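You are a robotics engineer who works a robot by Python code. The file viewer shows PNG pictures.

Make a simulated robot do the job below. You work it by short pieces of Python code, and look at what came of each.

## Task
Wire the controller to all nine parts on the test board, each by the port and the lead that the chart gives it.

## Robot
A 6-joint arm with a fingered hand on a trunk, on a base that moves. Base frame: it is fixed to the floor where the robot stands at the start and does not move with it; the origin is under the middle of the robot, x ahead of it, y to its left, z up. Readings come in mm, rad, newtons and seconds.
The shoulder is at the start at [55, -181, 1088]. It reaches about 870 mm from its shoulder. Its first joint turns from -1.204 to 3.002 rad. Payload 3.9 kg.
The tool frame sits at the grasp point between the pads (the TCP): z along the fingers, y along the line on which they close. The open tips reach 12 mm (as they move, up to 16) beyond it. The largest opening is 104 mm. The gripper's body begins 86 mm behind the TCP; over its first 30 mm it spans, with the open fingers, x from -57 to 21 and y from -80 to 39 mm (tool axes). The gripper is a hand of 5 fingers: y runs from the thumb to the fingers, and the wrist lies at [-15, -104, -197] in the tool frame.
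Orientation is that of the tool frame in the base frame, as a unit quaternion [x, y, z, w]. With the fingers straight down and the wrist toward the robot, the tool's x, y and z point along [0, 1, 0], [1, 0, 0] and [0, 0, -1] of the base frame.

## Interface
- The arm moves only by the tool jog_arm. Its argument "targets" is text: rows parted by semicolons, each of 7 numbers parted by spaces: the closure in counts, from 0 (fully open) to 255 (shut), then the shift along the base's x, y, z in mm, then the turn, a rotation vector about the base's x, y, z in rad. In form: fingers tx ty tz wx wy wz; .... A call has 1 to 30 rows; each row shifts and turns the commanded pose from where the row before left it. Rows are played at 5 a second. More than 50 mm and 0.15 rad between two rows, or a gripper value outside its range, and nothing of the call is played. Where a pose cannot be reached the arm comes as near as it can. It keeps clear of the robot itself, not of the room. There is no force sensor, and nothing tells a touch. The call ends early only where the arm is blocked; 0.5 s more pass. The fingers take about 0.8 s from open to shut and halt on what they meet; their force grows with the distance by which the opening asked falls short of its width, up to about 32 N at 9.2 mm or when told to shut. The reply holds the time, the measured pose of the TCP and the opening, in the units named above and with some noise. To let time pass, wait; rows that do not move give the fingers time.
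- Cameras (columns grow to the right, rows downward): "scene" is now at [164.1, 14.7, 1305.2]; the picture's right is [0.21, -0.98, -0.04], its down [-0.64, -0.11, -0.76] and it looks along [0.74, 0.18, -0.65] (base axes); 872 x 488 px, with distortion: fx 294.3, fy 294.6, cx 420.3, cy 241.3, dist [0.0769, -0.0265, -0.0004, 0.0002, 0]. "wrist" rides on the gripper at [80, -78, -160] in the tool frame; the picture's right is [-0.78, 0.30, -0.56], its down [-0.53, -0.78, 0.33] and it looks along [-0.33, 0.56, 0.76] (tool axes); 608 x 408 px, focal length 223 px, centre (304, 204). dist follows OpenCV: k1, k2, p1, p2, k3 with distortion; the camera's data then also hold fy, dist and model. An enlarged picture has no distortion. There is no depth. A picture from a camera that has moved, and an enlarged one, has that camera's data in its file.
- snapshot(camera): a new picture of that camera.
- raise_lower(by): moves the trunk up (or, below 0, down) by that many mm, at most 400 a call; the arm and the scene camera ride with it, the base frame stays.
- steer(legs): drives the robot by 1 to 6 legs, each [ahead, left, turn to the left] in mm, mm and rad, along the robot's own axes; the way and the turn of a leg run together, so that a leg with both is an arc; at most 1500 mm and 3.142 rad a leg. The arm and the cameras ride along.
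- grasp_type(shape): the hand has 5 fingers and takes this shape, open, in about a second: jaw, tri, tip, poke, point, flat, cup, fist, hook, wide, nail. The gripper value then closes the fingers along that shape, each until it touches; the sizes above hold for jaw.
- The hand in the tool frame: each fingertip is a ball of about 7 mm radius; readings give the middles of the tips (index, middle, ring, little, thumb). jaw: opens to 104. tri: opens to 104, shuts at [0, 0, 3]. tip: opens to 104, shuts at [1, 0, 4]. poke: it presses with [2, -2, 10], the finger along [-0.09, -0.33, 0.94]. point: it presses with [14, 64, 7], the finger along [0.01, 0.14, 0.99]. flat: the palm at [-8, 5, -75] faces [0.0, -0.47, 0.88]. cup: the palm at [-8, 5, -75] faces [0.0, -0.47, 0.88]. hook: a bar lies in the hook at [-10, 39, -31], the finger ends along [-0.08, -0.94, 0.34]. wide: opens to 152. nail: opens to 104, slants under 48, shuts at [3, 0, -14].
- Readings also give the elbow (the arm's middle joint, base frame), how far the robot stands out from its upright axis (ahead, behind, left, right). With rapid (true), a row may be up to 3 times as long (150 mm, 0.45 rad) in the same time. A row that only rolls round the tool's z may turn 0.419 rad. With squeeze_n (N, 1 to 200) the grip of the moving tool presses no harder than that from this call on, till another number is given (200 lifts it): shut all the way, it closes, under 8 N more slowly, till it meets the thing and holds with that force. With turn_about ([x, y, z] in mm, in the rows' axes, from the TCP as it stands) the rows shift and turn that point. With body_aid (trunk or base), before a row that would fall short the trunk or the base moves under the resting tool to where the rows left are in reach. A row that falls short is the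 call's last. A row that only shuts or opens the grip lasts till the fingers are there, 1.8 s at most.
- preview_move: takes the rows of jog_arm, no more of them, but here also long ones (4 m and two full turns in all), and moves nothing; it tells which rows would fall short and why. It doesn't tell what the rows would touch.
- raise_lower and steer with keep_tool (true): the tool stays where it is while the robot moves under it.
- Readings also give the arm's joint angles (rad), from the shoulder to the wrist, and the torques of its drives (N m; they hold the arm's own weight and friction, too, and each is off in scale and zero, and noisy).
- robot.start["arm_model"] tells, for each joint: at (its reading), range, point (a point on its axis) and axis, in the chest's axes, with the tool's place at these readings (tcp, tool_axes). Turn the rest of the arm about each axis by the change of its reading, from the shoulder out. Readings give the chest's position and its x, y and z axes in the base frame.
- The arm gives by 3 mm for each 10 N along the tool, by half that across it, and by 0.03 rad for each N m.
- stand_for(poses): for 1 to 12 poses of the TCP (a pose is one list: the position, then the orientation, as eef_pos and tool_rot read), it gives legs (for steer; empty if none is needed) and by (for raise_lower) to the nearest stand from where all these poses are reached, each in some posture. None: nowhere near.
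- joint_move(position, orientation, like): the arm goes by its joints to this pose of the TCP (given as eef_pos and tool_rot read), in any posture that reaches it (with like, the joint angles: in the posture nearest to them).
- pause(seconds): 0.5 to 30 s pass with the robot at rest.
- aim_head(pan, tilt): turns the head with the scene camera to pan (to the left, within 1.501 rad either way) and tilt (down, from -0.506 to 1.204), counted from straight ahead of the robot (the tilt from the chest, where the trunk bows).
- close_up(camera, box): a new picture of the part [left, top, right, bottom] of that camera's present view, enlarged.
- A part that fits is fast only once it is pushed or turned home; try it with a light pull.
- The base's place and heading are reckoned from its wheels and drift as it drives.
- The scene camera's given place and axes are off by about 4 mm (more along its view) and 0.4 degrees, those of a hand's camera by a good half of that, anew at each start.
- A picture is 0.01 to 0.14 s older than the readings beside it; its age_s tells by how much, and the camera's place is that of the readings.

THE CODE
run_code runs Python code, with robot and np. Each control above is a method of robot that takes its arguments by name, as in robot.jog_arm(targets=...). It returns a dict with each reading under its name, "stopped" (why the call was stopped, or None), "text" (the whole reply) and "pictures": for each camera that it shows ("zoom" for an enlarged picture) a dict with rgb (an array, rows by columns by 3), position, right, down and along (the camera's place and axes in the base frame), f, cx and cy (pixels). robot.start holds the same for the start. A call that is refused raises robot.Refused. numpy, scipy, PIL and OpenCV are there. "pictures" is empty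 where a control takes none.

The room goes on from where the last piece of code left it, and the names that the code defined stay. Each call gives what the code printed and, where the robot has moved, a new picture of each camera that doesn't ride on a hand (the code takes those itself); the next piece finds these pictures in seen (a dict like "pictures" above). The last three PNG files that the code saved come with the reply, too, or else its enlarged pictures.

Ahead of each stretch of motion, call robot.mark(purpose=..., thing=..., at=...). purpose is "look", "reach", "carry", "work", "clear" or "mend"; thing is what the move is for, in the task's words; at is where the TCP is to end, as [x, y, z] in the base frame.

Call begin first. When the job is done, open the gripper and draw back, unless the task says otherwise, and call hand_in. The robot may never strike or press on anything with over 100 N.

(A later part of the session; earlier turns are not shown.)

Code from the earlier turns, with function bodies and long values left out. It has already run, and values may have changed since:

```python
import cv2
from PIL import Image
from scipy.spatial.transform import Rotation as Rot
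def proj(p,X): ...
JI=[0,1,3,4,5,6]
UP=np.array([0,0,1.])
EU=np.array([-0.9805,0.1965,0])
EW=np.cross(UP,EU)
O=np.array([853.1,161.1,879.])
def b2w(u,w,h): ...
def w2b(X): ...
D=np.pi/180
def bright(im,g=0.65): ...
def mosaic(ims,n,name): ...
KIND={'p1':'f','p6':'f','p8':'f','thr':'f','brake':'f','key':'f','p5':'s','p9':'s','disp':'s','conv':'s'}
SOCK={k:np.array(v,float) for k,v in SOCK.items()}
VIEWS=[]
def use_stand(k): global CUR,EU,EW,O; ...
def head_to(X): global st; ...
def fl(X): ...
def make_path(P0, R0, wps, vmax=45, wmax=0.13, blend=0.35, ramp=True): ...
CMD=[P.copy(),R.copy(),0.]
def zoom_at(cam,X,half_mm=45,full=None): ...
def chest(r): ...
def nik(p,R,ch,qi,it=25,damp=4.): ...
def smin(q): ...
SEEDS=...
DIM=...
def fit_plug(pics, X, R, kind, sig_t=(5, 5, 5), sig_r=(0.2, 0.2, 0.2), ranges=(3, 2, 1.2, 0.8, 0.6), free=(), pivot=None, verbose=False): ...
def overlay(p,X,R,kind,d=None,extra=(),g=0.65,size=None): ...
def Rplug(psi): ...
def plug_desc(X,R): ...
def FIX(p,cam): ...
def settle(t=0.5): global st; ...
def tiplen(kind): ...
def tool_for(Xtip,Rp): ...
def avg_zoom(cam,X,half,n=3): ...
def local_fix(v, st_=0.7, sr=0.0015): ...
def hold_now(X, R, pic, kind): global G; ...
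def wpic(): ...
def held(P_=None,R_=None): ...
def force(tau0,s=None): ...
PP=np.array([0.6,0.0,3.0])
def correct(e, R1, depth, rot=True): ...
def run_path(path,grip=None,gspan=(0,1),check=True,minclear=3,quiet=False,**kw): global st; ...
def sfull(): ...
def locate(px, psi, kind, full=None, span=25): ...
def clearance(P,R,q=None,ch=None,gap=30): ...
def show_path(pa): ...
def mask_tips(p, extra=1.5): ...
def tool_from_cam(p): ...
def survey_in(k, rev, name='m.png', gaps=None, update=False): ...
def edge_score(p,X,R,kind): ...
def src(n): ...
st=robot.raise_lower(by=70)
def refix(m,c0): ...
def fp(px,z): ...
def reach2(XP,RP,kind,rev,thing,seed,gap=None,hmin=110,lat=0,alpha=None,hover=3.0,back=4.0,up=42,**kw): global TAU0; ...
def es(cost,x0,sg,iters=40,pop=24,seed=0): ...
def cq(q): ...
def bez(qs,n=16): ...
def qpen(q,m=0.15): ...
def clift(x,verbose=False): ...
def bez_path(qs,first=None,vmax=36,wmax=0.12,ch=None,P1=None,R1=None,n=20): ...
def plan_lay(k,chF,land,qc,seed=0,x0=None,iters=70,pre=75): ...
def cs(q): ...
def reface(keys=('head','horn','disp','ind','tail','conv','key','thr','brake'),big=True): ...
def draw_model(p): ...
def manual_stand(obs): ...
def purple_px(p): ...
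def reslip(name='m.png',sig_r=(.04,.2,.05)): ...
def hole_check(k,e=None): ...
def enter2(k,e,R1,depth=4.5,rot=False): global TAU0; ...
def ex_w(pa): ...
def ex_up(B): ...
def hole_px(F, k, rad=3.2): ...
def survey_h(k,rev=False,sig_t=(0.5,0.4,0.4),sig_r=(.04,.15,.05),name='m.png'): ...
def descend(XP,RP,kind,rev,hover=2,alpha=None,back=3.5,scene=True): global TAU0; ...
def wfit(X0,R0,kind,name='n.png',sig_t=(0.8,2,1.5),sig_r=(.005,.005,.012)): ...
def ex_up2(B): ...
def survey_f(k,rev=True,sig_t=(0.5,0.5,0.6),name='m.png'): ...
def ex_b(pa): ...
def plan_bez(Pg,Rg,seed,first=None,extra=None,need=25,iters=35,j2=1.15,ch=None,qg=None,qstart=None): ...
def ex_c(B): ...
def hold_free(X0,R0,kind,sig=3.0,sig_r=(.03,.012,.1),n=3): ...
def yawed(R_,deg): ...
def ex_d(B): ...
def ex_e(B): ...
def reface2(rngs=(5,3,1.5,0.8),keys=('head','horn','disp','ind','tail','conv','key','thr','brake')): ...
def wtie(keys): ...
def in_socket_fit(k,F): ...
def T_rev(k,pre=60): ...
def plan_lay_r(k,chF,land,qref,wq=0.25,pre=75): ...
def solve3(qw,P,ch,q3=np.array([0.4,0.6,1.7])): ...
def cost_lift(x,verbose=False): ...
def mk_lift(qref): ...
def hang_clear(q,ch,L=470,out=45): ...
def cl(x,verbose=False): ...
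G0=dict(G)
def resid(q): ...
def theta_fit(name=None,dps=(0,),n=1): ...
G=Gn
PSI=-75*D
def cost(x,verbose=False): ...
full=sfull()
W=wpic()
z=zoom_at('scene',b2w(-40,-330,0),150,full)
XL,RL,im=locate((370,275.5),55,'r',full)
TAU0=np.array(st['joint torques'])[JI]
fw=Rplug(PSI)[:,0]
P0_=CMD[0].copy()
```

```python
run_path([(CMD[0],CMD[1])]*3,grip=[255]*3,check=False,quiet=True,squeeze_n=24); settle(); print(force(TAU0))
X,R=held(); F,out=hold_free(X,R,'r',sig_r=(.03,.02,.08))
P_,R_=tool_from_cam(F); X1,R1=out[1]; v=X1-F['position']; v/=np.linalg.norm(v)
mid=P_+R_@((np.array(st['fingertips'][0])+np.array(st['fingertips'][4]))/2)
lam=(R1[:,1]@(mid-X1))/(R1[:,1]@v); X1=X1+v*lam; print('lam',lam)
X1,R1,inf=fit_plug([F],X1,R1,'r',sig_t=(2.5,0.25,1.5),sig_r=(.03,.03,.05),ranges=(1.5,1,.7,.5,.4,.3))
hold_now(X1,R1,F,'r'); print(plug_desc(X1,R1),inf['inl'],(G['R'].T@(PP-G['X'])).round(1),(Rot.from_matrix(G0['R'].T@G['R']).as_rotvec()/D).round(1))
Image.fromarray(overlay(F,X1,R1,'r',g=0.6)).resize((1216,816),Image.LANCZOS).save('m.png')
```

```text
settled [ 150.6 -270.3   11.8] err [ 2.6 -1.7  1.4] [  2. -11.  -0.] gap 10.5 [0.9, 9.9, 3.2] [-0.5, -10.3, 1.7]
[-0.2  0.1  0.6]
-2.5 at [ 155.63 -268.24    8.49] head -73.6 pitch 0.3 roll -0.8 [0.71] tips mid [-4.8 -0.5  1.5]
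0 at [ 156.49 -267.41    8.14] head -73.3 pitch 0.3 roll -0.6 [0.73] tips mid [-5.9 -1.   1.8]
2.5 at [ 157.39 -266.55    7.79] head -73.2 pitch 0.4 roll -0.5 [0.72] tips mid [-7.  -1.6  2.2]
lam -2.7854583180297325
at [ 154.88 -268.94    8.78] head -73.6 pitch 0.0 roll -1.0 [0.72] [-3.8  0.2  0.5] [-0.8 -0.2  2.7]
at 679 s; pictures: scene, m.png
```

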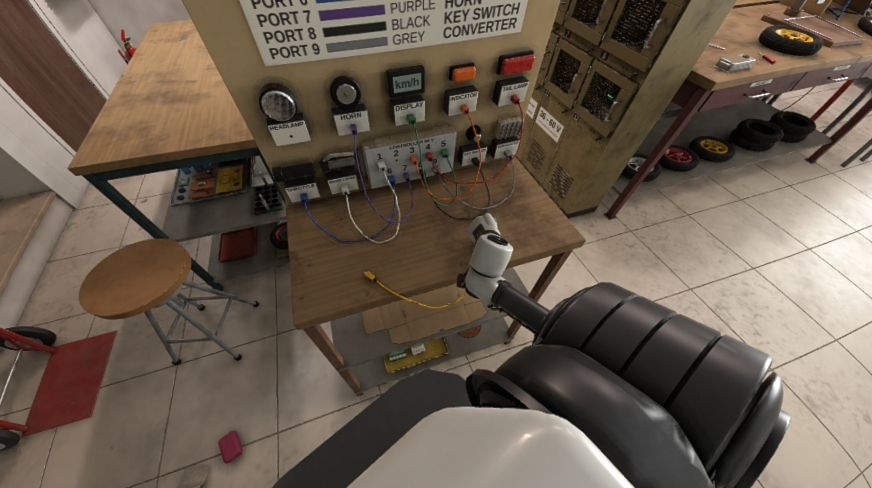

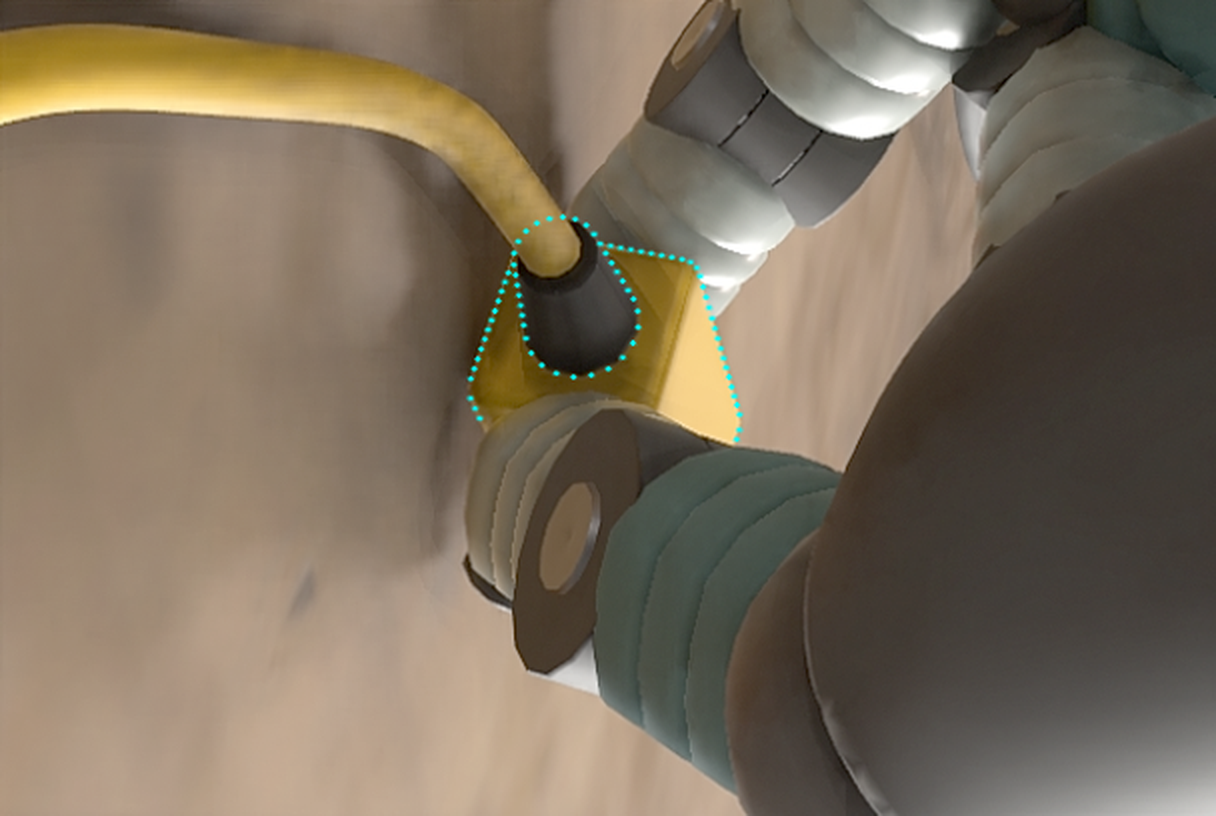

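```python
chF=chest(st)
for dp in (0,5,10,15):
    Rd=Rot.from_rotvec(-EU*dp*D).as_matrix(); Pt,Rt=tool_for(b2w(*SOCK['p2'])+EW*9,Rplug(0)); piv=Pt+Rt@PP; Rt2=Rd@Rt; Pt2=piv-Rt2@PP
    q_,e_=nik(Pt2,Rt2,chF,np.array(SEEDS['Ri']),80); print(dp,(Rt2[:,2]@UP).round(2),q_.round(2),round(e_,2),round(smin(q_)),[(round(c[0]),)+c[1:] for c in clearance(Pt2,Rt2,q_,chF,14)[:6]])
Pt,Rt=tool_for(b2w(*SOCK['p2'])-EW*7,Rplug(0)); Pe=Pt-EW*45+UP*14-EU*5; FP_=np.array([-204,-285,8.])
def ex(B):
    c=0
    for b in B[1:-1]:
        if b[0]>-25: c+=max(0,b[1]+180)/8*min(1,(b[0]+25)/30)
        d=np.linalg.norm(b-FP_); c+=max(0,305-d)/60+max(0,d-420)/20
    return c
first=[(CMD[0]+UP*28,CMD[1])]
wps=plan_bez(Pe,Rt,'Ri',first=first,extra=ex,iters=60)
pa=make_path(CMD[0],CMD[1],wps+[(Pt-EW*9,Rt)],vmax=34,wmax=0.13)+[(Pt-EW*3.5,Rt),(Pt,Rt)]; show_path(pa)
```

```text
0 -0.69 [ 0.59  0.54  1.27  1.05 -1.07 -1.71] 0.1 73 [(8, 'pip', 'pl_p1'), (8, 'ring', 'ctrl'), (9, 'itip', 'ctrl'), (10, 'ttip', 'ctrl'), (12, 'lit', 'ctrl'), (14, 'mid', 'pl_p1')]
5 -0.75 [ 0.66  0.53  1.2   1.03 -1.16 -1.68] 0.0 72 [(5, 'ring', 'ctrl'), (7, 'lit', 'ctrl'), (9, 'itip', 'ctrl'), (10, 'ttip', 'ctrl'), (10, 'pip', 'pl_p1'), (15, 'mid', 'pl_p1')]
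10 -0.8 [ 0.74  0.51  1.11  1.   -1.24 -1.66] 0.0 66 [(1, 'ring', 'ctrl'), (3, 'lit', 'ctrl'), (9, 'itip', 'ctrl'), (10, 'ttip', 'ctrl'), (11, 'pip', 'pl_p1'), (13, 'mid', 'ctrl')]
15 -0.85 [ 0.83  0.49  0.99  0.97 -1.31 -1.65] 0.01 57 [(-2, 'ring', 'ctrl'), (0, 'lit', 'ctrl'), (8, 'palm', 'pl_disp'), (9, 'itip', 'ctrl'), (10, 'ttip', 'ctrl'), (10, 'mid', 'ctrl')]
bez cost 11.4 penalty 0.1 [-0.36  0.62  1.86 -0.38 -1.04  0.29] [ 0.35  0.64  1.64  1.05 -1.05 -1.47]
ok True n 21 dq 0.2 margin 0.28 (9.837457617255978, 'itip', 'pl_p1') smin 44 j2max 0.68
[[ 148.  140.  108.   71.   33.   -5.  -36.  -46.  -52.  -48.  -48.]
 [-269. -263. -243. -223. -205. -182. -135.  -98.  -73.  -44.  -35.]
 [  23.   48.   90.  138.  185.  220.  213.  175.  144.  132.  132.]
 [   2.    5.    1.   -1.    1.    6.   15.   20.   22.   26.   26.]
 [-388. -395. -402. -403. -398. -377. -322. -278. -246. -217. -208.]
 [  74.   97.  129.  163.  196.  224.  230.  212.  194.  183.  183.]]
at 679 s; pictures: none, as the robot has not moved
```

```python
Ps=Pt-EW*14
pa=make_path(CMD[0],CMD[1],wps+[(Ps,Rt)],vmax=36,wmax=0.135)
robot.mark(purpose='carry',thing='yellow plug to port 2',at=fl(Pt))
run_path(pa); settle()
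head_to(b2w(-120,-100,100)); full=sfull()
W=wpic(); c=b2w(*SOCK['p2']); Z=zoom_at('wrist',c-EW*12,45,W); X,R=held(); im=overlay(Z,X,R,'r',g=0.6); p=proj(Z,c); cv2.circle(im,(int(p[0]),int(p[1])),12,(255,0,255),1)
mosaic([im,bright(W['rgb'],0.8),bright(full['rgb'],0.8),zoom_at('scene',c-EW*30,110,full)['rgb']],2,'m.png')
```

```text
sim True 18 margin 0.28 dq 0.21 smin 44 clear 12 ('itip', 'pl_p1') q [ 0.46  0.58  1.45  1.06 -1.05 -1.61]
t 684.1 q [ 0.44  0.59  1.47  1.06 -1.05 -1.59]
settled [-46.4 -51.7 130.3] err [ 1.7 -3.2 -1.8] [11.  4. -5.] gap 11.1 [0.9, 9.9, 3.2] [0.5, -10.9, 2.4]
at 686 s; pictures: scene, m.png
```

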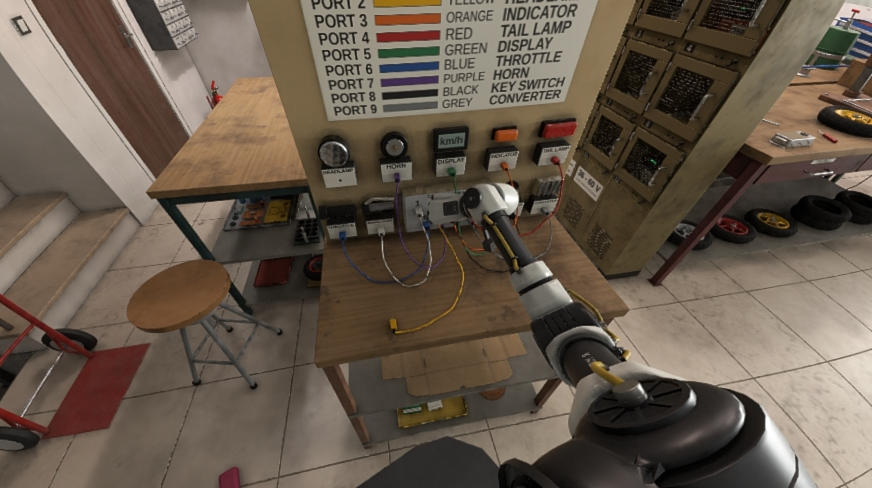

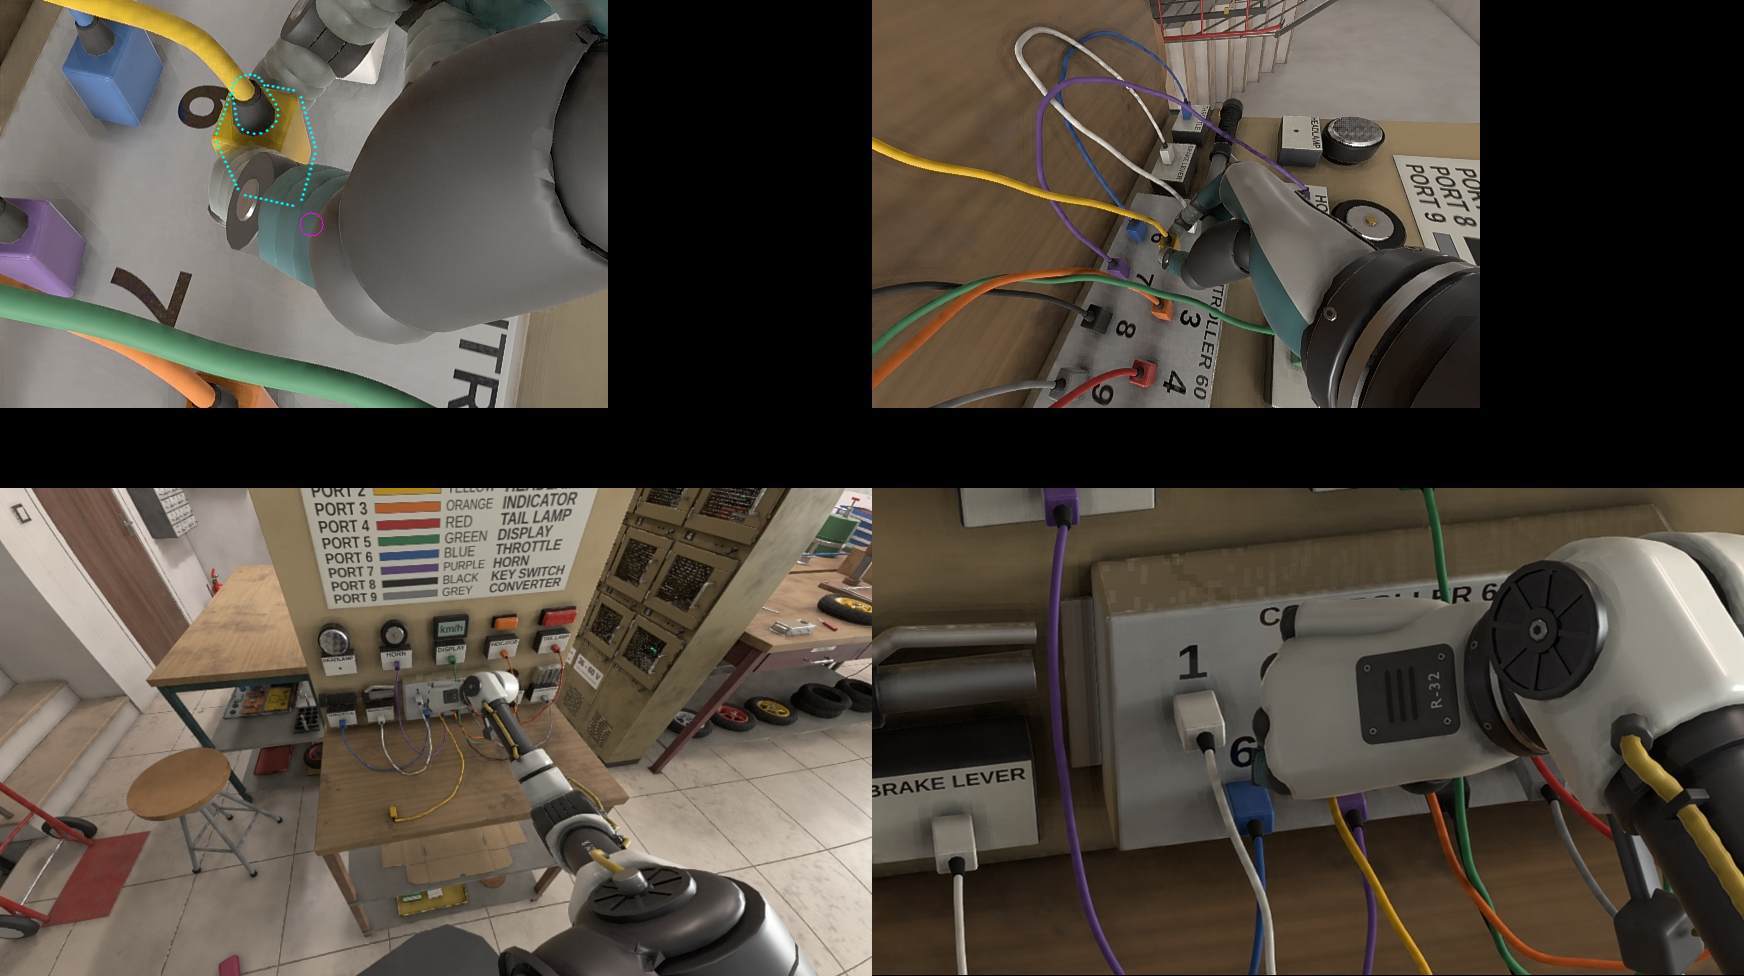

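```python
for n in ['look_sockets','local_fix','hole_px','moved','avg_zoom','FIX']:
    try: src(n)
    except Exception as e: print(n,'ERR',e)
print(len(VIEWS),[(i,v['cam'],list(v['obs'])[:18].__len__(),'p2' in v['obs'],'pic' in v) for i,v in enumerate(VIEWS)])
print(KIND)
```

```text
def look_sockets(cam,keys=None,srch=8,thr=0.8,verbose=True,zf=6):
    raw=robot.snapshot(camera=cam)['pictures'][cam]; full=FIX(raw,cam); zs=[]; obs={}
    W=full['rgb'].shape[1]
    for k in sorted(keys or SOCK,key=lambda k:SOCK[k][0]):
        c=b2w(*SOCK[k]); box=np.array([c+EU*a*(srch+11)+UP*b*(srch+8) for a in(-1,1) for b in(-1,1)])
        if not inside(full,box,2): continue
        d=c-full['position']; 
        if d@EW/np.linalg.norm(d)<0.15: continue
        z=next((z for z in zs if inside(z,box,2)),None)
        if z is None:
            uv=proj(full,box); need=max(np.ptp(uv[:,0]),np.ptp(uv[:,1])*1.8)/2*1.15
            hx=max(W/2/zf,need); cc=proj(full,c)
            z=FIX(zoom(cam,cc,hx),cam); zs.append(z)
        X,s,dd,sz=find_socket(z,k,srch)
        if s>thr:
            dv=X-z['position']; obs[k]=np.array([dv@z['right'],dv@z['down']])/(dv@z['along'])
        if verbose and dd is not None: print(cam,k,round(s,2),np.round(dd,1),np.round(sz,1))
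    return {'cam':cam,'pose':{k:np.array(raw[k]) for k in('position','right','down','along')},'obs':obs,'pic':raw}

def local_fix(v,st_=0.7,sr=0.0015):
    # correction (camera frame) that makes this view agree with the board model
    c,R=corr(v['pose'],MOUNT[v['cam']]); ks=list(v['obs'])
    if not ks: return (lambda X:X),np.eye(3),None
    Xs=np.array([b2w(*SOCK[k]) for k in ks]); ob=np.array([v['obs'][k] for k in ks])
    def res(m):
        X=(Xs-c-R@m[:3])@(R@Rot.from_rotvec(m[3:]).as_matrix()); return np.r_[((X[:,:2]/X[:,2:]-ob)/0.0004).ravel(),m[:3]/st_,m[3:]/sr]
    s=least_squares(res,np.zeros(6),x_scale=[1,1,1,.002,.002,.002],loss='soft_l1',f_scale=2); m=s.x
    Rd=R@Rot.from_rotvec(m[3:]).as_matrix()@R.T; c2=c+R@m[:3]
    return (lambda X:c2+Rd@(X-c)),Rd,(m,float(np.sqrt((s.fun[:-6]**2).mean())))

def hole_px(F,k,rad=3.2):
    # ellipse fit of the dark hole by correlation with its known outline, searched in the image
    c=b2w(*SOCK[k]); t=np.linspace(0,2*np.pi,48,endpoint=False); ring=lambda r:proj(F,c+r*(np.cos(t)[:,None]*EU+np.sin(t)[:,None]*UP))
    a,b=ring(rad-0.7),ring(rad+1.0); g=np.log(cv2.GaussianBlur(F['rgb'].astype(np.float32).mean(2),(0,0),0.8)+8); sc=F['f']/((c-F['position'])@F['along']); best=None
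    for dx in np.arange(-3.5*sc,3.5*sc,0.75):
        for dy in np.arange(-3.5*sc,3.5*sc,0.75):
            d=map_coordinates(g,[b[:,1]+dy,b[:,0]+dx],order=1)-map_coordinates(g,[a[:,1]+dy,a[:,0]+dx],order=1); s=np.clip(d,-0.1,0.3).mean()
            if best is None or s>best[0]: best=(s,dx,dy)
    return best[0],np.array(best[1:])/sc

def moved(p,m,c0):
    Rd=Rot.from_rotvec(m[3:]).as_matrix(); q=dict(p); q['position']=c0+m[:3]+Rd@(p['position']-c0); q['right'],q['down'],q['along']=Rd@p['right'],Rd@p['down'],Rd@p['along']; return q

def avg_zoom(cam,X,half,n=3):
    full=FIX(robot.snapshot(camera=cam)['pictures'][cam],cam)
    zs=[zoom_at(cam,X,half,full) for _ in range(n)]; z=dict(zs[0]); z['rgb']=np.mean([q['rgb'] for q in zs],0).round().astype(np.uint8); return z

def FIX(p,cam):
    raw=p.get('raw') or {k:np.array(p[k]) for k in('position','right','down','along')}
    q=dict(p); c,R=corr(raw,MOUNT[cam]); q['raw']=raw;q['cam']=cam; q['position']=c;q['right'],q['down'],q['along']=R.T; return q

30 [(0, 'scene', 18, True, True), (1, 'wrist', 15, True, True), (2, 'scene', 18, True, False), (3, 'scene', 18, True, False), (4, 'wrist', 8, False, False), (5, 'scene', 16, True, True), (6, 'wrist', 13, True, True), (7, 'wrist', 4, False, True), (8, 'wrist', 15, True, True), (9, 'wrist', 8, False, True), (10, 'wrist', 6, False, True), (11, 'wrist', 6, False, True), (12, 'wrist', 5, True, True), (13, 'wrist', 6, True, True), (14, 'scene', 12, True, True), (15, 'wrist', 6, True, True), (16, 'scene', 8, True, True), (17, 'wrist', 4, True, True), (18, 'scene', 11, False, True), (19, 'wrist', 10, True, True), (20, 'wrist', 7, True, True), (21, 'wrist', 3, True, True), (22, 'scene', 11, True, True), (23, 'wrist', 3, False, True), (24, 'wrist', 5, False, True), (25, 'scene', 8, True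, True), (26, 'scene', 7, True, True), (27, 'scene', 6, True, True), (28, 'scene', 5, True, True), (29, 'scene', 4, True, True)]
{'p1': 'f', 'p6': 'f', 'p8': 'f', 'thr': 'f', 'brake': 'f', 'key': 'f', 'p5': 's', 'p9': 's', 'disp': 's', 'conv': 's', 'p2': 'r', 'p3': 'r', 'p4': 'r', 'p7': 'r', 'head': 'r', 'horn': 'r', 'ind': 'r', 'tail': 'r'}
at 686 s; pictures: none, as the robot has not moved
```

```python
def plug_tie(keys,n=2,show=True):
    out={}; ims=[]
    for k in keys:
        kind=KIND[k]; c=b2w(*SOCK[k]); X0=c-EW*(DIM[kind]['L']/2+0.1); old=dict(DIM[kind]); DIM[kind].update(nl=0.01,cl=0.005)
        try:
            Z=mask_tips(avg_zoom('wrist',X0,26,n)); X,R,inf=fit_plug([Z],X0,Rplug(0),kind,sig_t=(0.15,2.5,2.5),sig_r=(.04,.03,.03),ranges=(3,2,1.3,1,.7,.5,.4)); ims.append(overlay(Z,X,R,kind,g=0.6))
        finally: DIM[kind]=old
        e=w2b(X+R[:,0]*old['L']/2)-SOCK[k]; out[k]=(e,inf['inl'][0]); print(k,e.round(2),plug_desc(X,R),inf['inl'])
    if show: mosaic(ims,3,'n.png')
    return out
def rectify(p,u0,u1,h0,h1,res=0.25,w=0):
    U,H=np.meshgrid(np.arange(u0,u1,res),np.arange(h1,h0,-res)); Xw=O+U.reshape(-1,1)*EU+w*EW+H.reshape(-1,1)*UP
    uv=proj(p,Xw).astype(np.float32); return cv2.remap(p['rgb'],uv[:,0].reshape(U.shape),uv[:,1].reshape(U.shape),cv2.INTER_CUBIC)
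pt=plug_tie(['p3','p4','p7','p8','p6','p9'])
cur=CUR; refs=[]
for i in (6,8,12,13,15,17,19,20,21):
    v=VIEWS[i]; use_stand(v['stand']); p=FIX(v['pic'],'wrist'); f_,Rd,info=local_fix(v,1.0,0.002)
    p['position']=f_(p['position']); p['right'],p['down'],p['along']=Rd@p['right'],Rd@p['down'],Rd@p['along']
    refs.append(rectify(p,-120,70,55,180,0.35)); print(i,w2b(p['position']).round(),list(v['obs']))
use_stand(cur)
Zc=avg_zoom('wrist',b2w(-20,0,115),80,3); now=rectify(Zc,-120,70,55,180,0.35)
mosaic([bright(r,0.7) for r in refs+[now]],3,'m.png')
```

```text
p3 [ 0.51 -0.1  -0.81] at [  0.45 -13.05 128.31] head -0.3 pitch 0.1 roll -0.4 [0.64]
p4 [-0.14 -0.12 -0.65] at [ 47.97 -13.06 128.18] head 0.7 pitch 1.4 roll -0.9 [0.78]
p7 [-0.29 -0.11 -0.91] at [-24.09 -13.06  72.06] head 0.8 pitch 0.8 roll -2.3 [0.58]
p8 [ 0.08 -0.12 -0.83] at [ 24.02 -13.12  72.07] head -0.2 pitch 1.1 roll 0.3 [0.83]
p6 [ 0.43 -0.1  -0.53] at [-71.4  -13.1   72.65] head 0.5 pitch -0.1 roll 0.7 [0.7]
p9 [-0.04 -0.11 -0.64] at [ 71.89 -13.11  72.57] head -0.1 pitch -0.2 roll -1.7 [0.63]
6 [ -42. -453.  615.] ['thr', 'head', 'brake', 'horn', 'p1', 'p6', 'p2', 'p7', 'p3', 'disp', 'p8', 'p9', 'p5']
8 [ -18. -301.  201.] ['horn', 'p1', 'p6', 'p2', 'p7', 'disp', 'p3', 'p8', 'p4', 'p9', 'p5', 'ind', 'key', 'tail', 'conv']
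12 [ 292. -195.  116.] ['p2', 'p7', 'p3', 'p4', 'ind']
13 [-124. -134.  182.] ['thr', 'brake', 'p1', 'p6', 'p2', 'p7']
15 [-74. -66. 248.] ['p6', 'p2', 'p7', 'p3', 'p4', 'p5']
17 [ 174. -213.  180.] ['p1', 'p6', 'p2', 'p7']
19 [  31. -202.  237.] ['thr', 'head', 'brake', 'p1', 'p6', 'p2', 'p7', 'p3', 'disp', 'p4']
20 [-83. -68. 426.] ['p1', 'p6', 'p2', 'p7', 'p3', 'disp', 'ind']
21 [-35. -77. 308.] ['p2', 'p3', 'ind']
at 686 s; pictures: n.png, m.png
```

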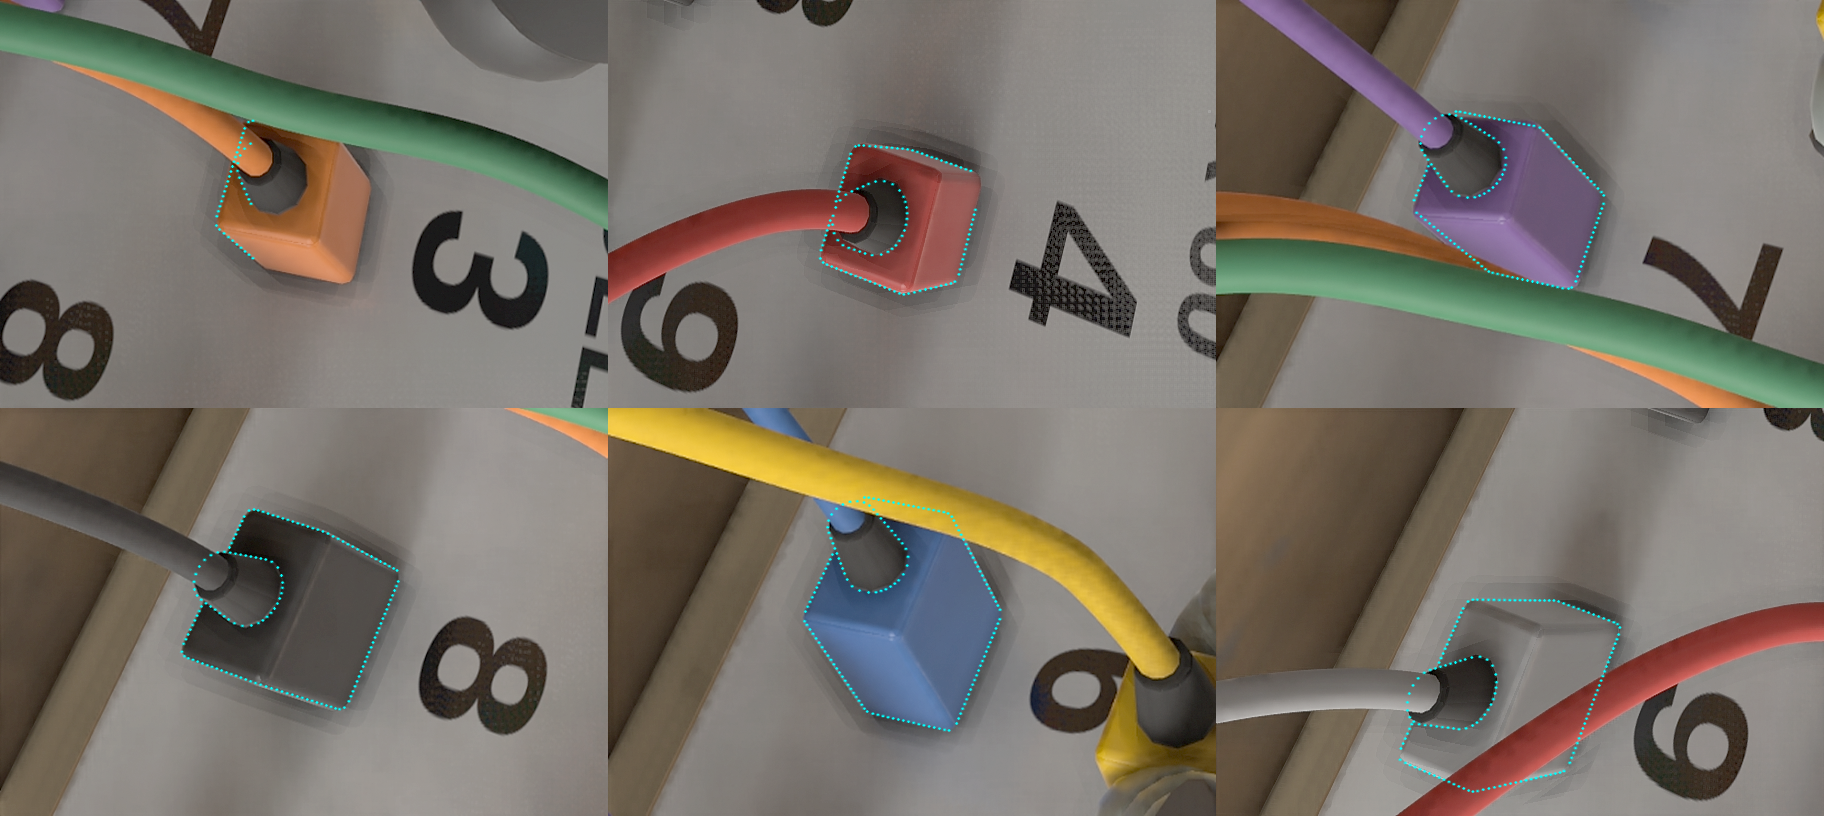

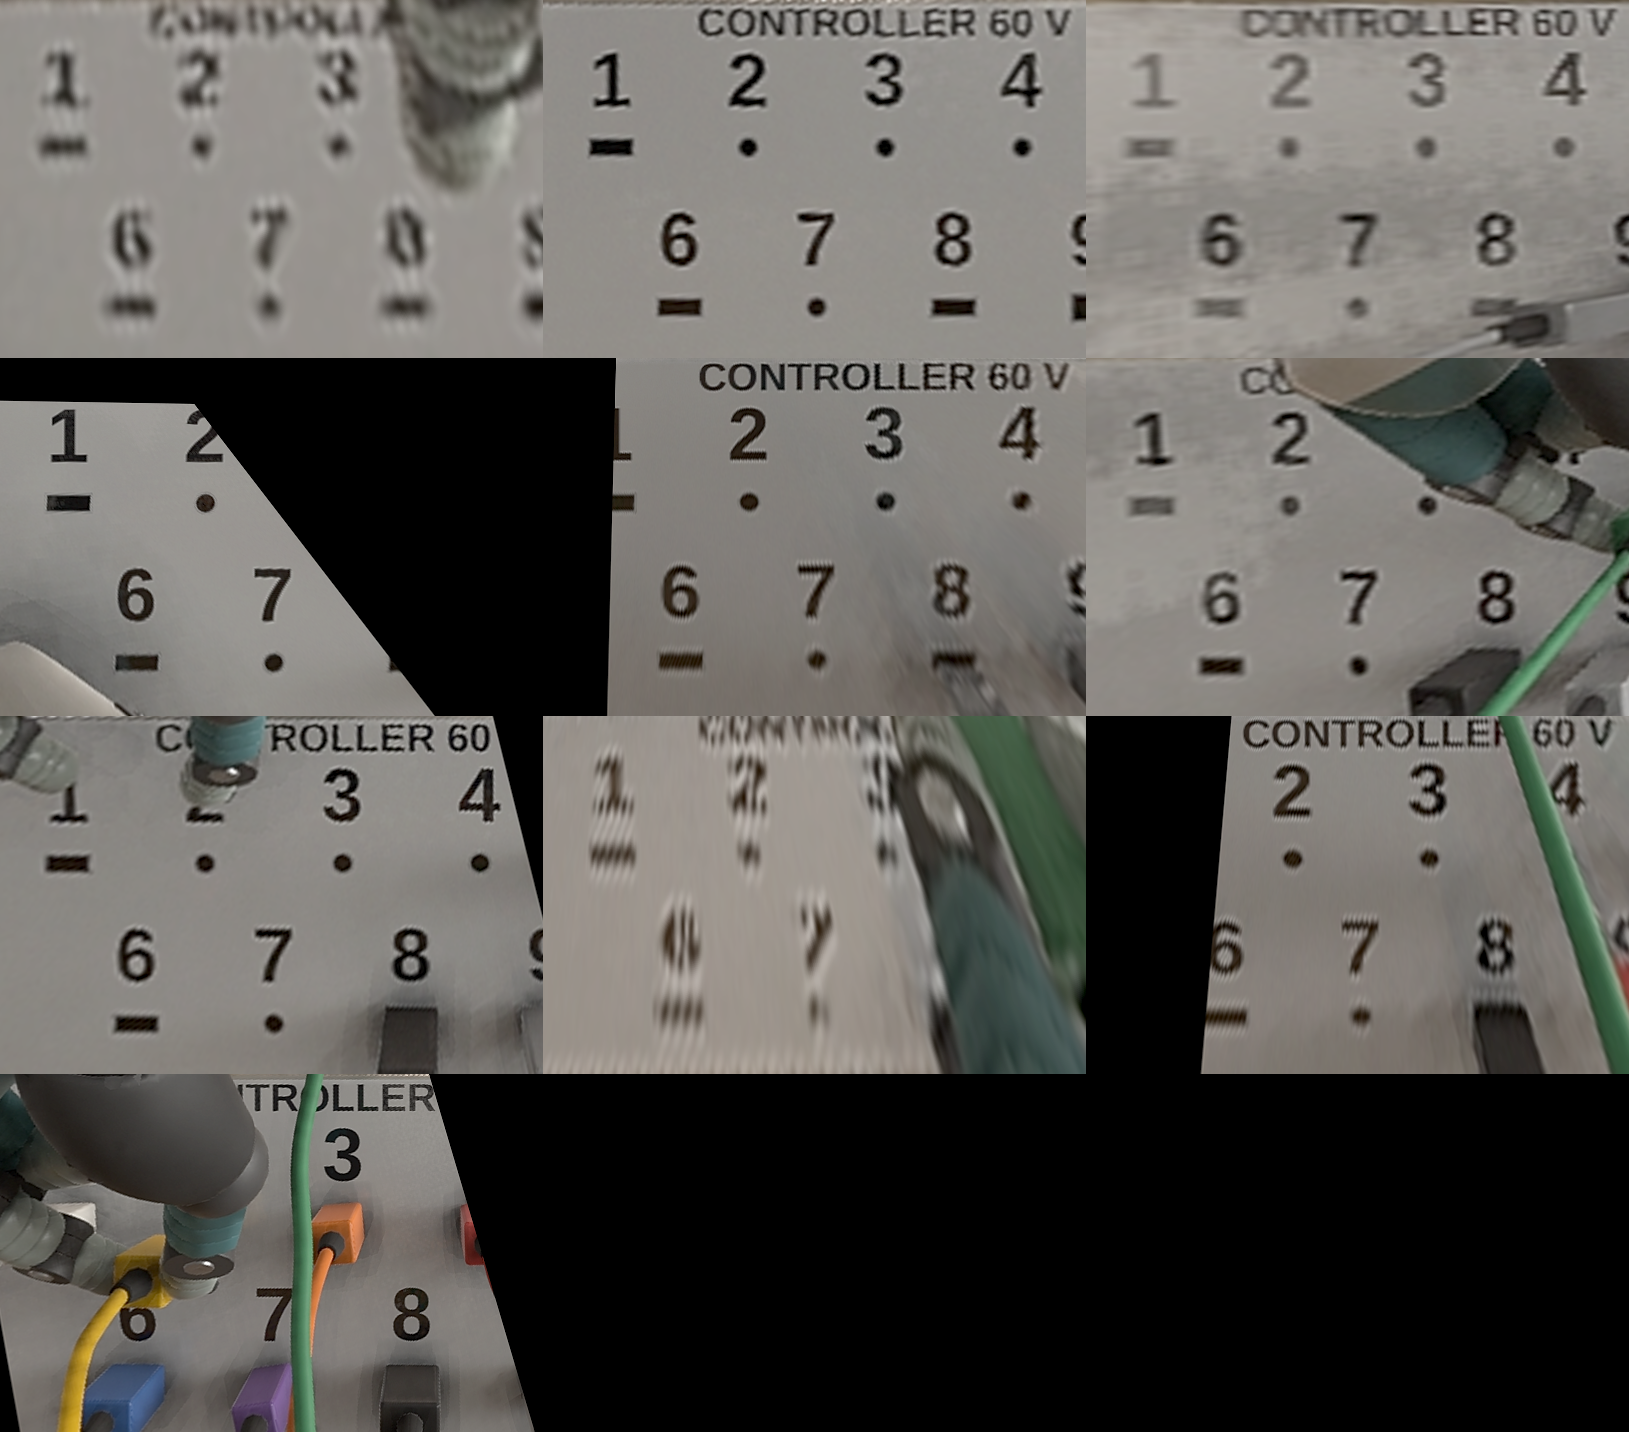

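```python
RES=0.35; REFS={i:refs[j] for j,i in enumerate((6,8,12,13,15,17,19,20,21))}
DIG={'3':(-9,9,141,163),'8':(15,33,85,107),'7':(-33,-19.5,85,107),'6':(-81,-63,85,94.5),'4':(39,57,141,163),'1':(-105,-87,141,163),'2':(-57,-39,141,163)}
def digit_shift(now,keys,views=(8,19,17,13),verbose=True):
    g=lambda a:cv2.GaussianBlur(a.astype(np.float32).mean(2),(0,0),2.0); N=g(now); out=[]
    for k in keys:
        u0,u1,h0,h1=DIG[k]; x0,x1,y0,y1=[int(round(v)) for v in((u0+120)/RES,(u1+120)/RES,(180-h1)/RES,(180-h0)/RES)]; T_=N[y0:y1,x0:x1]; r=[]
        for i in views:
            A=g(REFS[i])[y0-10:y1+10,x0-10:x1+10]; m=cv2.matchTemplate(A,T_,cv2.TM_CCOEFF_NORMED); j=np.unravel_index(m.argmax(),m.shape)
            if m.max()<0.8 or min(j)==0 or max(j)==20: continue
            sp=lambda a,b,c:0.5*(a-c)/(a-2*b+c)
            dy=j[0]+sp(*m[j[0]-1:j[0]+2,j[1]])-10; dx=j[1]+sp(*m[j[0],j[1]-1:j[1]+2])-10; r.append((-dx*RES,dy*RES,m.max()))
        if verbose: print(k,np.round(r,2).tolist())
        if r: out.append(np.mean(r,0)[:2])
    return np.array(out)
ds=digit_shift(now,['3','8','7','6']); print(ds.mean(0))
def survey_d(k,shift,sig_t=(.5,.6,.9),sig_r=(.04,.15,.05),name='m.png'):
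    X,R=held(); F=mask_tips(avg_zoom('wrist',X,30,3)); X,R=held(*tool_from_cam(F)); P_,R_=tool_from_cam(F); piv=P_+R_@PP; best=None
    for dp in (0,-5):
        Rd=Rot.from_rotvec(R[:,1]*dp*D).as_matrix(); X1,R1,inf=fit_plug([F],piv+Rd@(X-piv),Rd@R,'r',sig_t=sig_t,sig_r=sig_r,ranges=(2,1.3,1.,.7,.5,.4))
        if best is None or inf['inl'][0]>best[0]: best=(inf['inl'][0],X1,R1)
    s,X1,R1=best; hold_now(X1,R1,F,'r'); e=w2b(X1+R1[:,0]*tiplen('r'))-SOCK[k]-np.array([shift[0],0,shift[1]])
    print('inl',s,'slip',(R.T@(X1-X)).round(1),plug_desc(X1,R1),'pinch',(R1.T@(piv-X1)).round(1),'NOSE',e.round(2))
    Image.fromarray(overlay(F,X1,R1,'r',g=0.6)).resize((1216,816),Image.LANCZOS).save(name); return e,R1
e,R1=survey_d('p2',(0.1,-0.7))
```

```text
3 [[0.5, -0.35, 0.98], [0.24, -0.57, 0.98]]
8 [[0.54, -0.35, 0.98], [0.27, -0.42, 0.99], [0.37, -0.25, 0.98]]
7 [[0.53, -0.28, 0.98], [0.41, -0.45, 0.99], [0.47, -0.27, 0.98], [0.71, -1.25, 0.99]]
6 [[0.47, -0.55, 0.98], [0.44, -0.49, 0.98], [0.75, -0.35, 0.96], [0.67, -1.43, 0.99]]
[ 0.468 -0.516]
inl 0.73 slip [ 0.1 -0.5 -0.8] at [-46.31 -44.03 125.98] head 0.5 pitch -1.6 roll 0.6 pinch [-3.9  0.7  1.2] NOSE [  1.36 -22.09  -3.08]
at 686 s; pictures: m.png
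```

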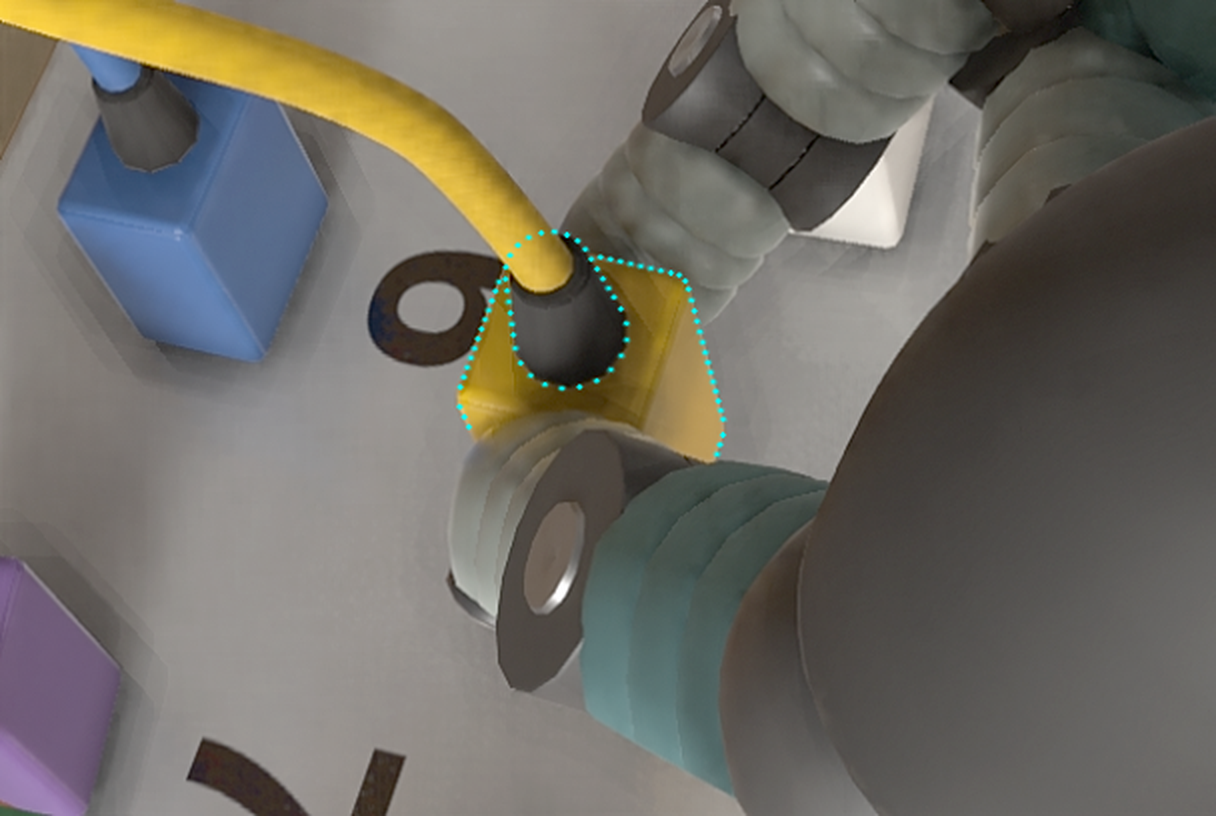

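```python
e=e+np.array([-0.45,0.4,-0.3])
Pa,Ra=correct(e,R1,-4.0,rot=True)
robot.mark(purpose='carry',thing='yellow plug to port 2',at=fl(Pa))
run_path(make_path(CMD[0],CMD[1],[(Pa,Ra)],vmax=8,wmax=0.06),check=False,quiet=True); settle()
Zc=avg_zoom('wrist',b2w(-20,0,115),80,3); now=rectify(Zc,-120,70,55,180,0.35); ds=digit_shift(now,['3','8','7','6'],views=(8,19,17)); print(ds.mean(0))
pt=plug_tie(['p7','p8','p6','p4'],show=False)
sh=0.6*ds.mean(0)+0.4*np.mean([v[0][[0,2]] for v in pt.values()],0); print(sh)
e,R1=survey_d('p2',sh)
```

```text
settled [-46.5 -33.6 134.1] err [ 2.8 -2.6 -0.6] [ 8. -3. -3.] gap 11.1 [0.9, 9.9, 3.2] [-0.1, -11.0, 2.9]
3 [[1.13, 0.87, 0.97], [0.87, 0.66, 0.97]]
8 [[1.18, 0.77, 0.98], [0.91, 0.69, 0.99], [1.01, 0.87, 0.98]]
7 [[1.05, 0.79, 0.98], [0.93, 0.74, 0.98], [1.11, 0.93, 0.98]]
6 [[1.0, 0.63, 0.97], [0.97, 0.7, 0.96], [1.25, 0.84, 0.94]]
[1.035 0.771]
p7 [-0.66 -0.11 -0.38] at [-24.12 -13.04  72.67] head 2.3 pitch 0.5 roll -1.7 [0.49]
p8 [ 0.79 -0.13  0.31] at [ 24.69 -13.13  73.19] head -0.4 pitch 1.2 roll 0.3 [0.83]
p6 [ 0.96 -0.11  0.63] at [-70.92 -13.11  73.82] head 0.3 pitch -0.1 roll 0.6 [0.68]
p4 [ 0.53 -0.12  0.51] at [ 48.65 -13.07 129.33] head 0.7 pitch 1.4 roll -0.9 [0.79]
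[0.784 0.569]
inl 0.73 slip [ 0.1 -0.   0. ] at [-47.   -26.47 130.87] head -0.0 pitch 0.1 roll 1.3 pinch [-4.   0.7  1.1] NOSE [ 0.18 -4.52  1.18]
at 688 s; pictures: scene, m.png
```

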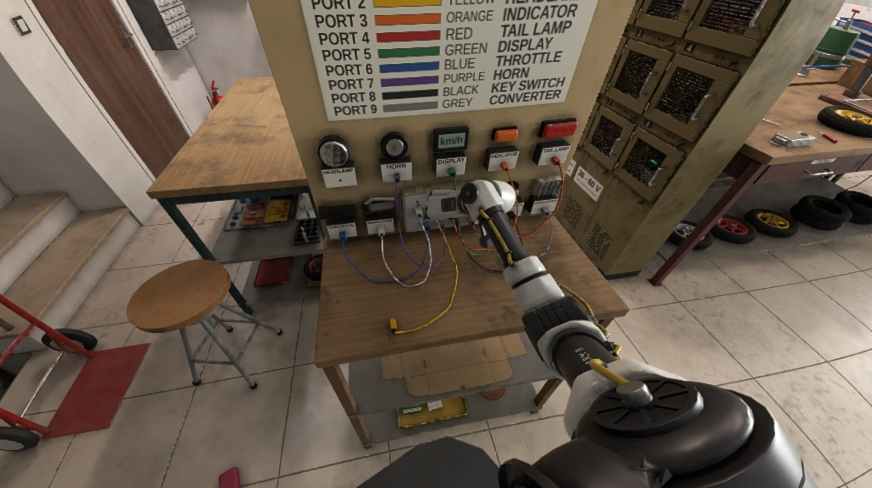

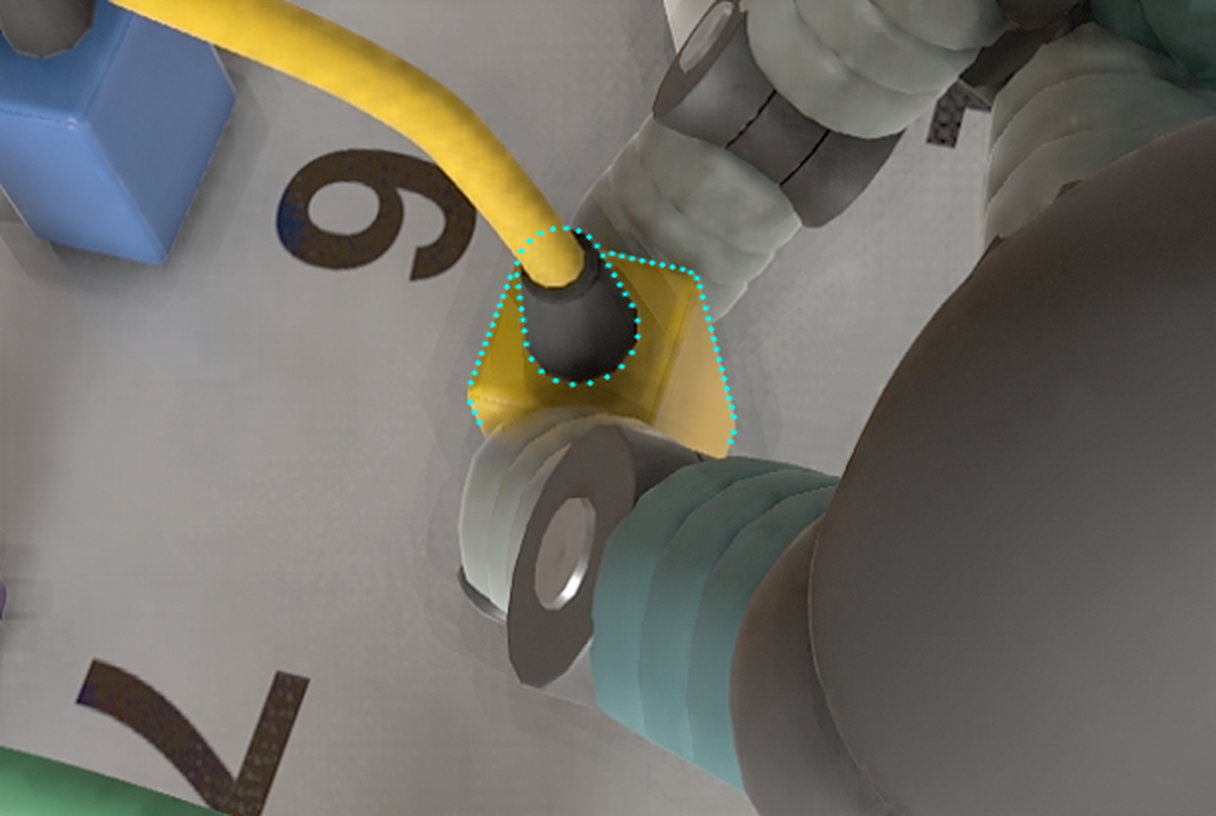

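```python
e=np.array([-0.1,-4.3,0.9])
robot.mark(purpose='work',thing='yellow plug into port 2',at=fl(CMD[0]+EW*14))
enter2('p2',e,R1,rot=False)
def look_in(k='p2'):
    Zc=avg_zoom('wrist',b2w(-20,0,115),80,2); now=rectify(Zc,-120,70,55,180,0.35); ds=digit_shift(now,['3','8','7','6'],views=(8,19,17),verbose=False); sh=ds.mean(0); print('face shift',sh.round(2))
    e,R1=survey_in(k,True); print('nose rel. face',(e-[sh[0],0,sh[1]]).round(2)); return e-[sh[0],0,sh[1]],R1
e,R1=look_in()
```

```text
settled [-47.2 -26.2 133.8] err [ 2.  -4.1 -0. ] [10. -1. -3.] gap 9.1 [1.9, 9.6, 3.5] [-1.2, -10.1, 1.4]
force [-1.3  5.2 -0.3]
face shift [1.35 0.38]
tie wrist ['head'] shift [-0.6 -0.7  0.4] 0.06
tried [(6.4, 0.85), (7.8, 0.83), (9.6, 0.74), (12.4, 0.36)] slip [ 0.3  0.7 -0.4] at [-47.83 -19.3  129.87] head -0.4 pitch -2.3 roll -1.4 NOSE [ 0.29  2.63 -0.16] of 9.0
nose rel. face [-1.05  2.63 -0.54]
at 690 s; pictures: scene, m.png
```

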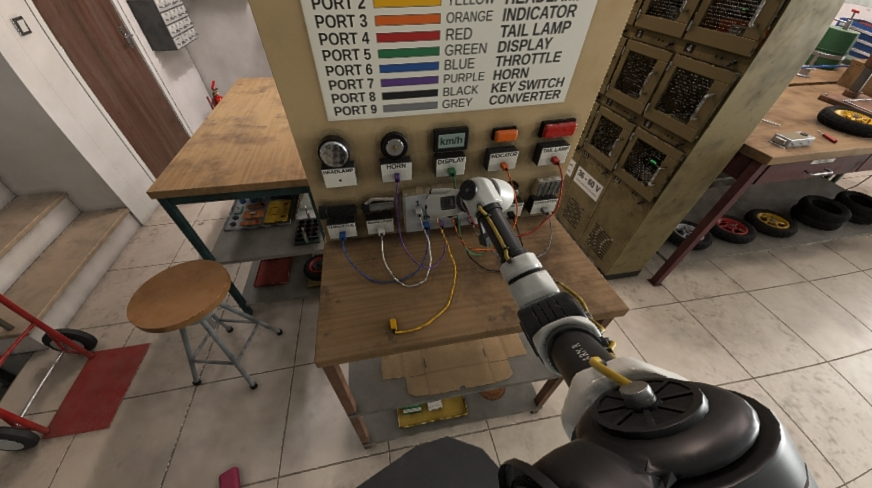

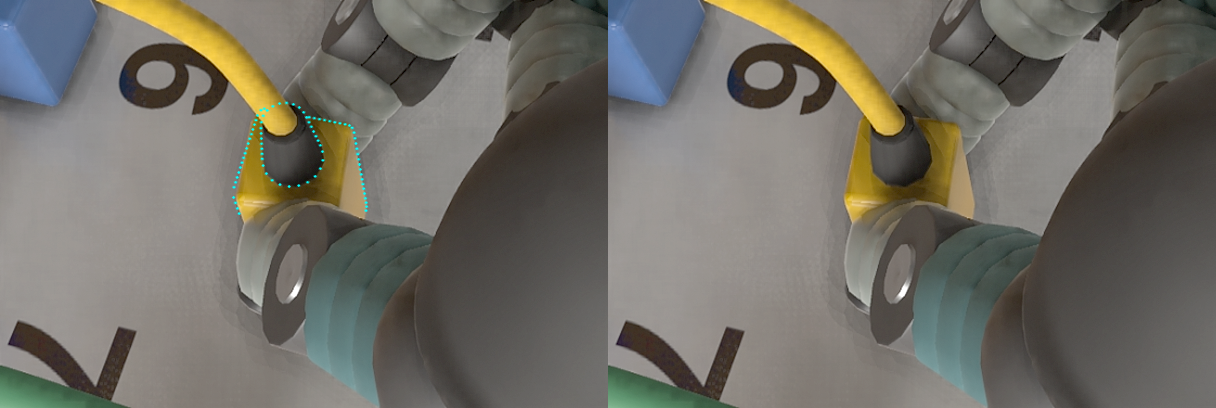

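```python
def free_in(k='p2',name='m.png',dps=(0,5,10),dvs=(-3,0,3),sh=None):
    if sh is None:
        Zc=avg_zoom('wrist',b2w(-20,0,115),80,2); now=rectify(Zc,-120,70,55,180,0.35); sh=digit_shift(now,['3','8','7','6'],views=(8,19,17),verbose=False).mean(0)
    X,R=held(); F=mask_tips(avg_zoom('wrist',X,24,4)); P_,R_=tool_from_cam(F); X,R=held(P_,R_); piv=P_+R_@PP; v=X-F['position']; v/=np.linalg.norm(v); best=None; old=dict(DIM['r']); DIM['r'].update(nl=0.02,cl=0.01,ch=0.0); rows=[]
    try:
        for dp in dps:
            for dv in dvs:
                Rd=Rot.from_rotvec(R[:,1]*dp*D).as_matrix(); X1,R1,inf=fit_plug([F],piv+Rd@(X-piv)+v*dv,Rd@R,'r',sig_t=(2.5,1.5,1.5),sig_r=(.12,.15,.1),ranges=(2,1.3,1.,.7,.5,.4,.3))
                sc=edge_score(F,X1,R1,'r'); rows.append((sc,X1,R1))
        rows.sort(key=lambda r:-r[0]); im=overlay(F,rows[0][1],rows[0][2],'r',g=0.6)
    finally: DIM['r']=old
    mid=P_+R_@((np.array(st['fingertips'][0])+np.array(st['fingertips'][4]))/2)
    for sc,X1,R1 in rows[:5]: print(round(sc,2),plug_desc(X1,R1),'tips mid',(R1.T@(mid-X1)).round(1),'NOSE',(w2b(X1+R1[:,0]*tiplen('r'))-SOCK[k]-[sh[0],0,sh[1]]).round(2))
    Image.fromarray(im).resize((1216,816),Image.LANCZOS).save(name); return rows[0],F,sh
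row,F,sh=free_in()
```

```text
0.92 at [-47.02 -18.89 129.83] head -0.5 pitch -1.7 roll -6.0 tips mid [-4.3 -0.2  1.6] NOSE [-0.22  3.05 -0.34]
0.92 at [-46.98 -18.92 129.86] head -0.6 pitch -1.6 roll -6.2 tips mid [-4.3 -0.2  1.6] NOSE [-0.13  3.02 -0.27]
0.92 at [-47.03 -18.91 129.82] head -0.4 pitch -1.8 roll -5.9 tips mid [-4.3 -0.2  1.6] NOSE [-0.27  3.03 -0.39]
0.91 at [-47.87 -17.09 129.28] head -0.4 pitch -1.6 roll -4.9 tips mid [-6.1 -1.1  2.1] NOSE [-1.11  4.85 -0.88]
0.91 at [-47.91 -17.12 129.25] head -0.2 pitch -1.8 roll -4.7 tips mid [-6.1 -1.1  2.1] NOSE [-1.23  4.82 -0.96]
at 690 s; pictures: m.png
```

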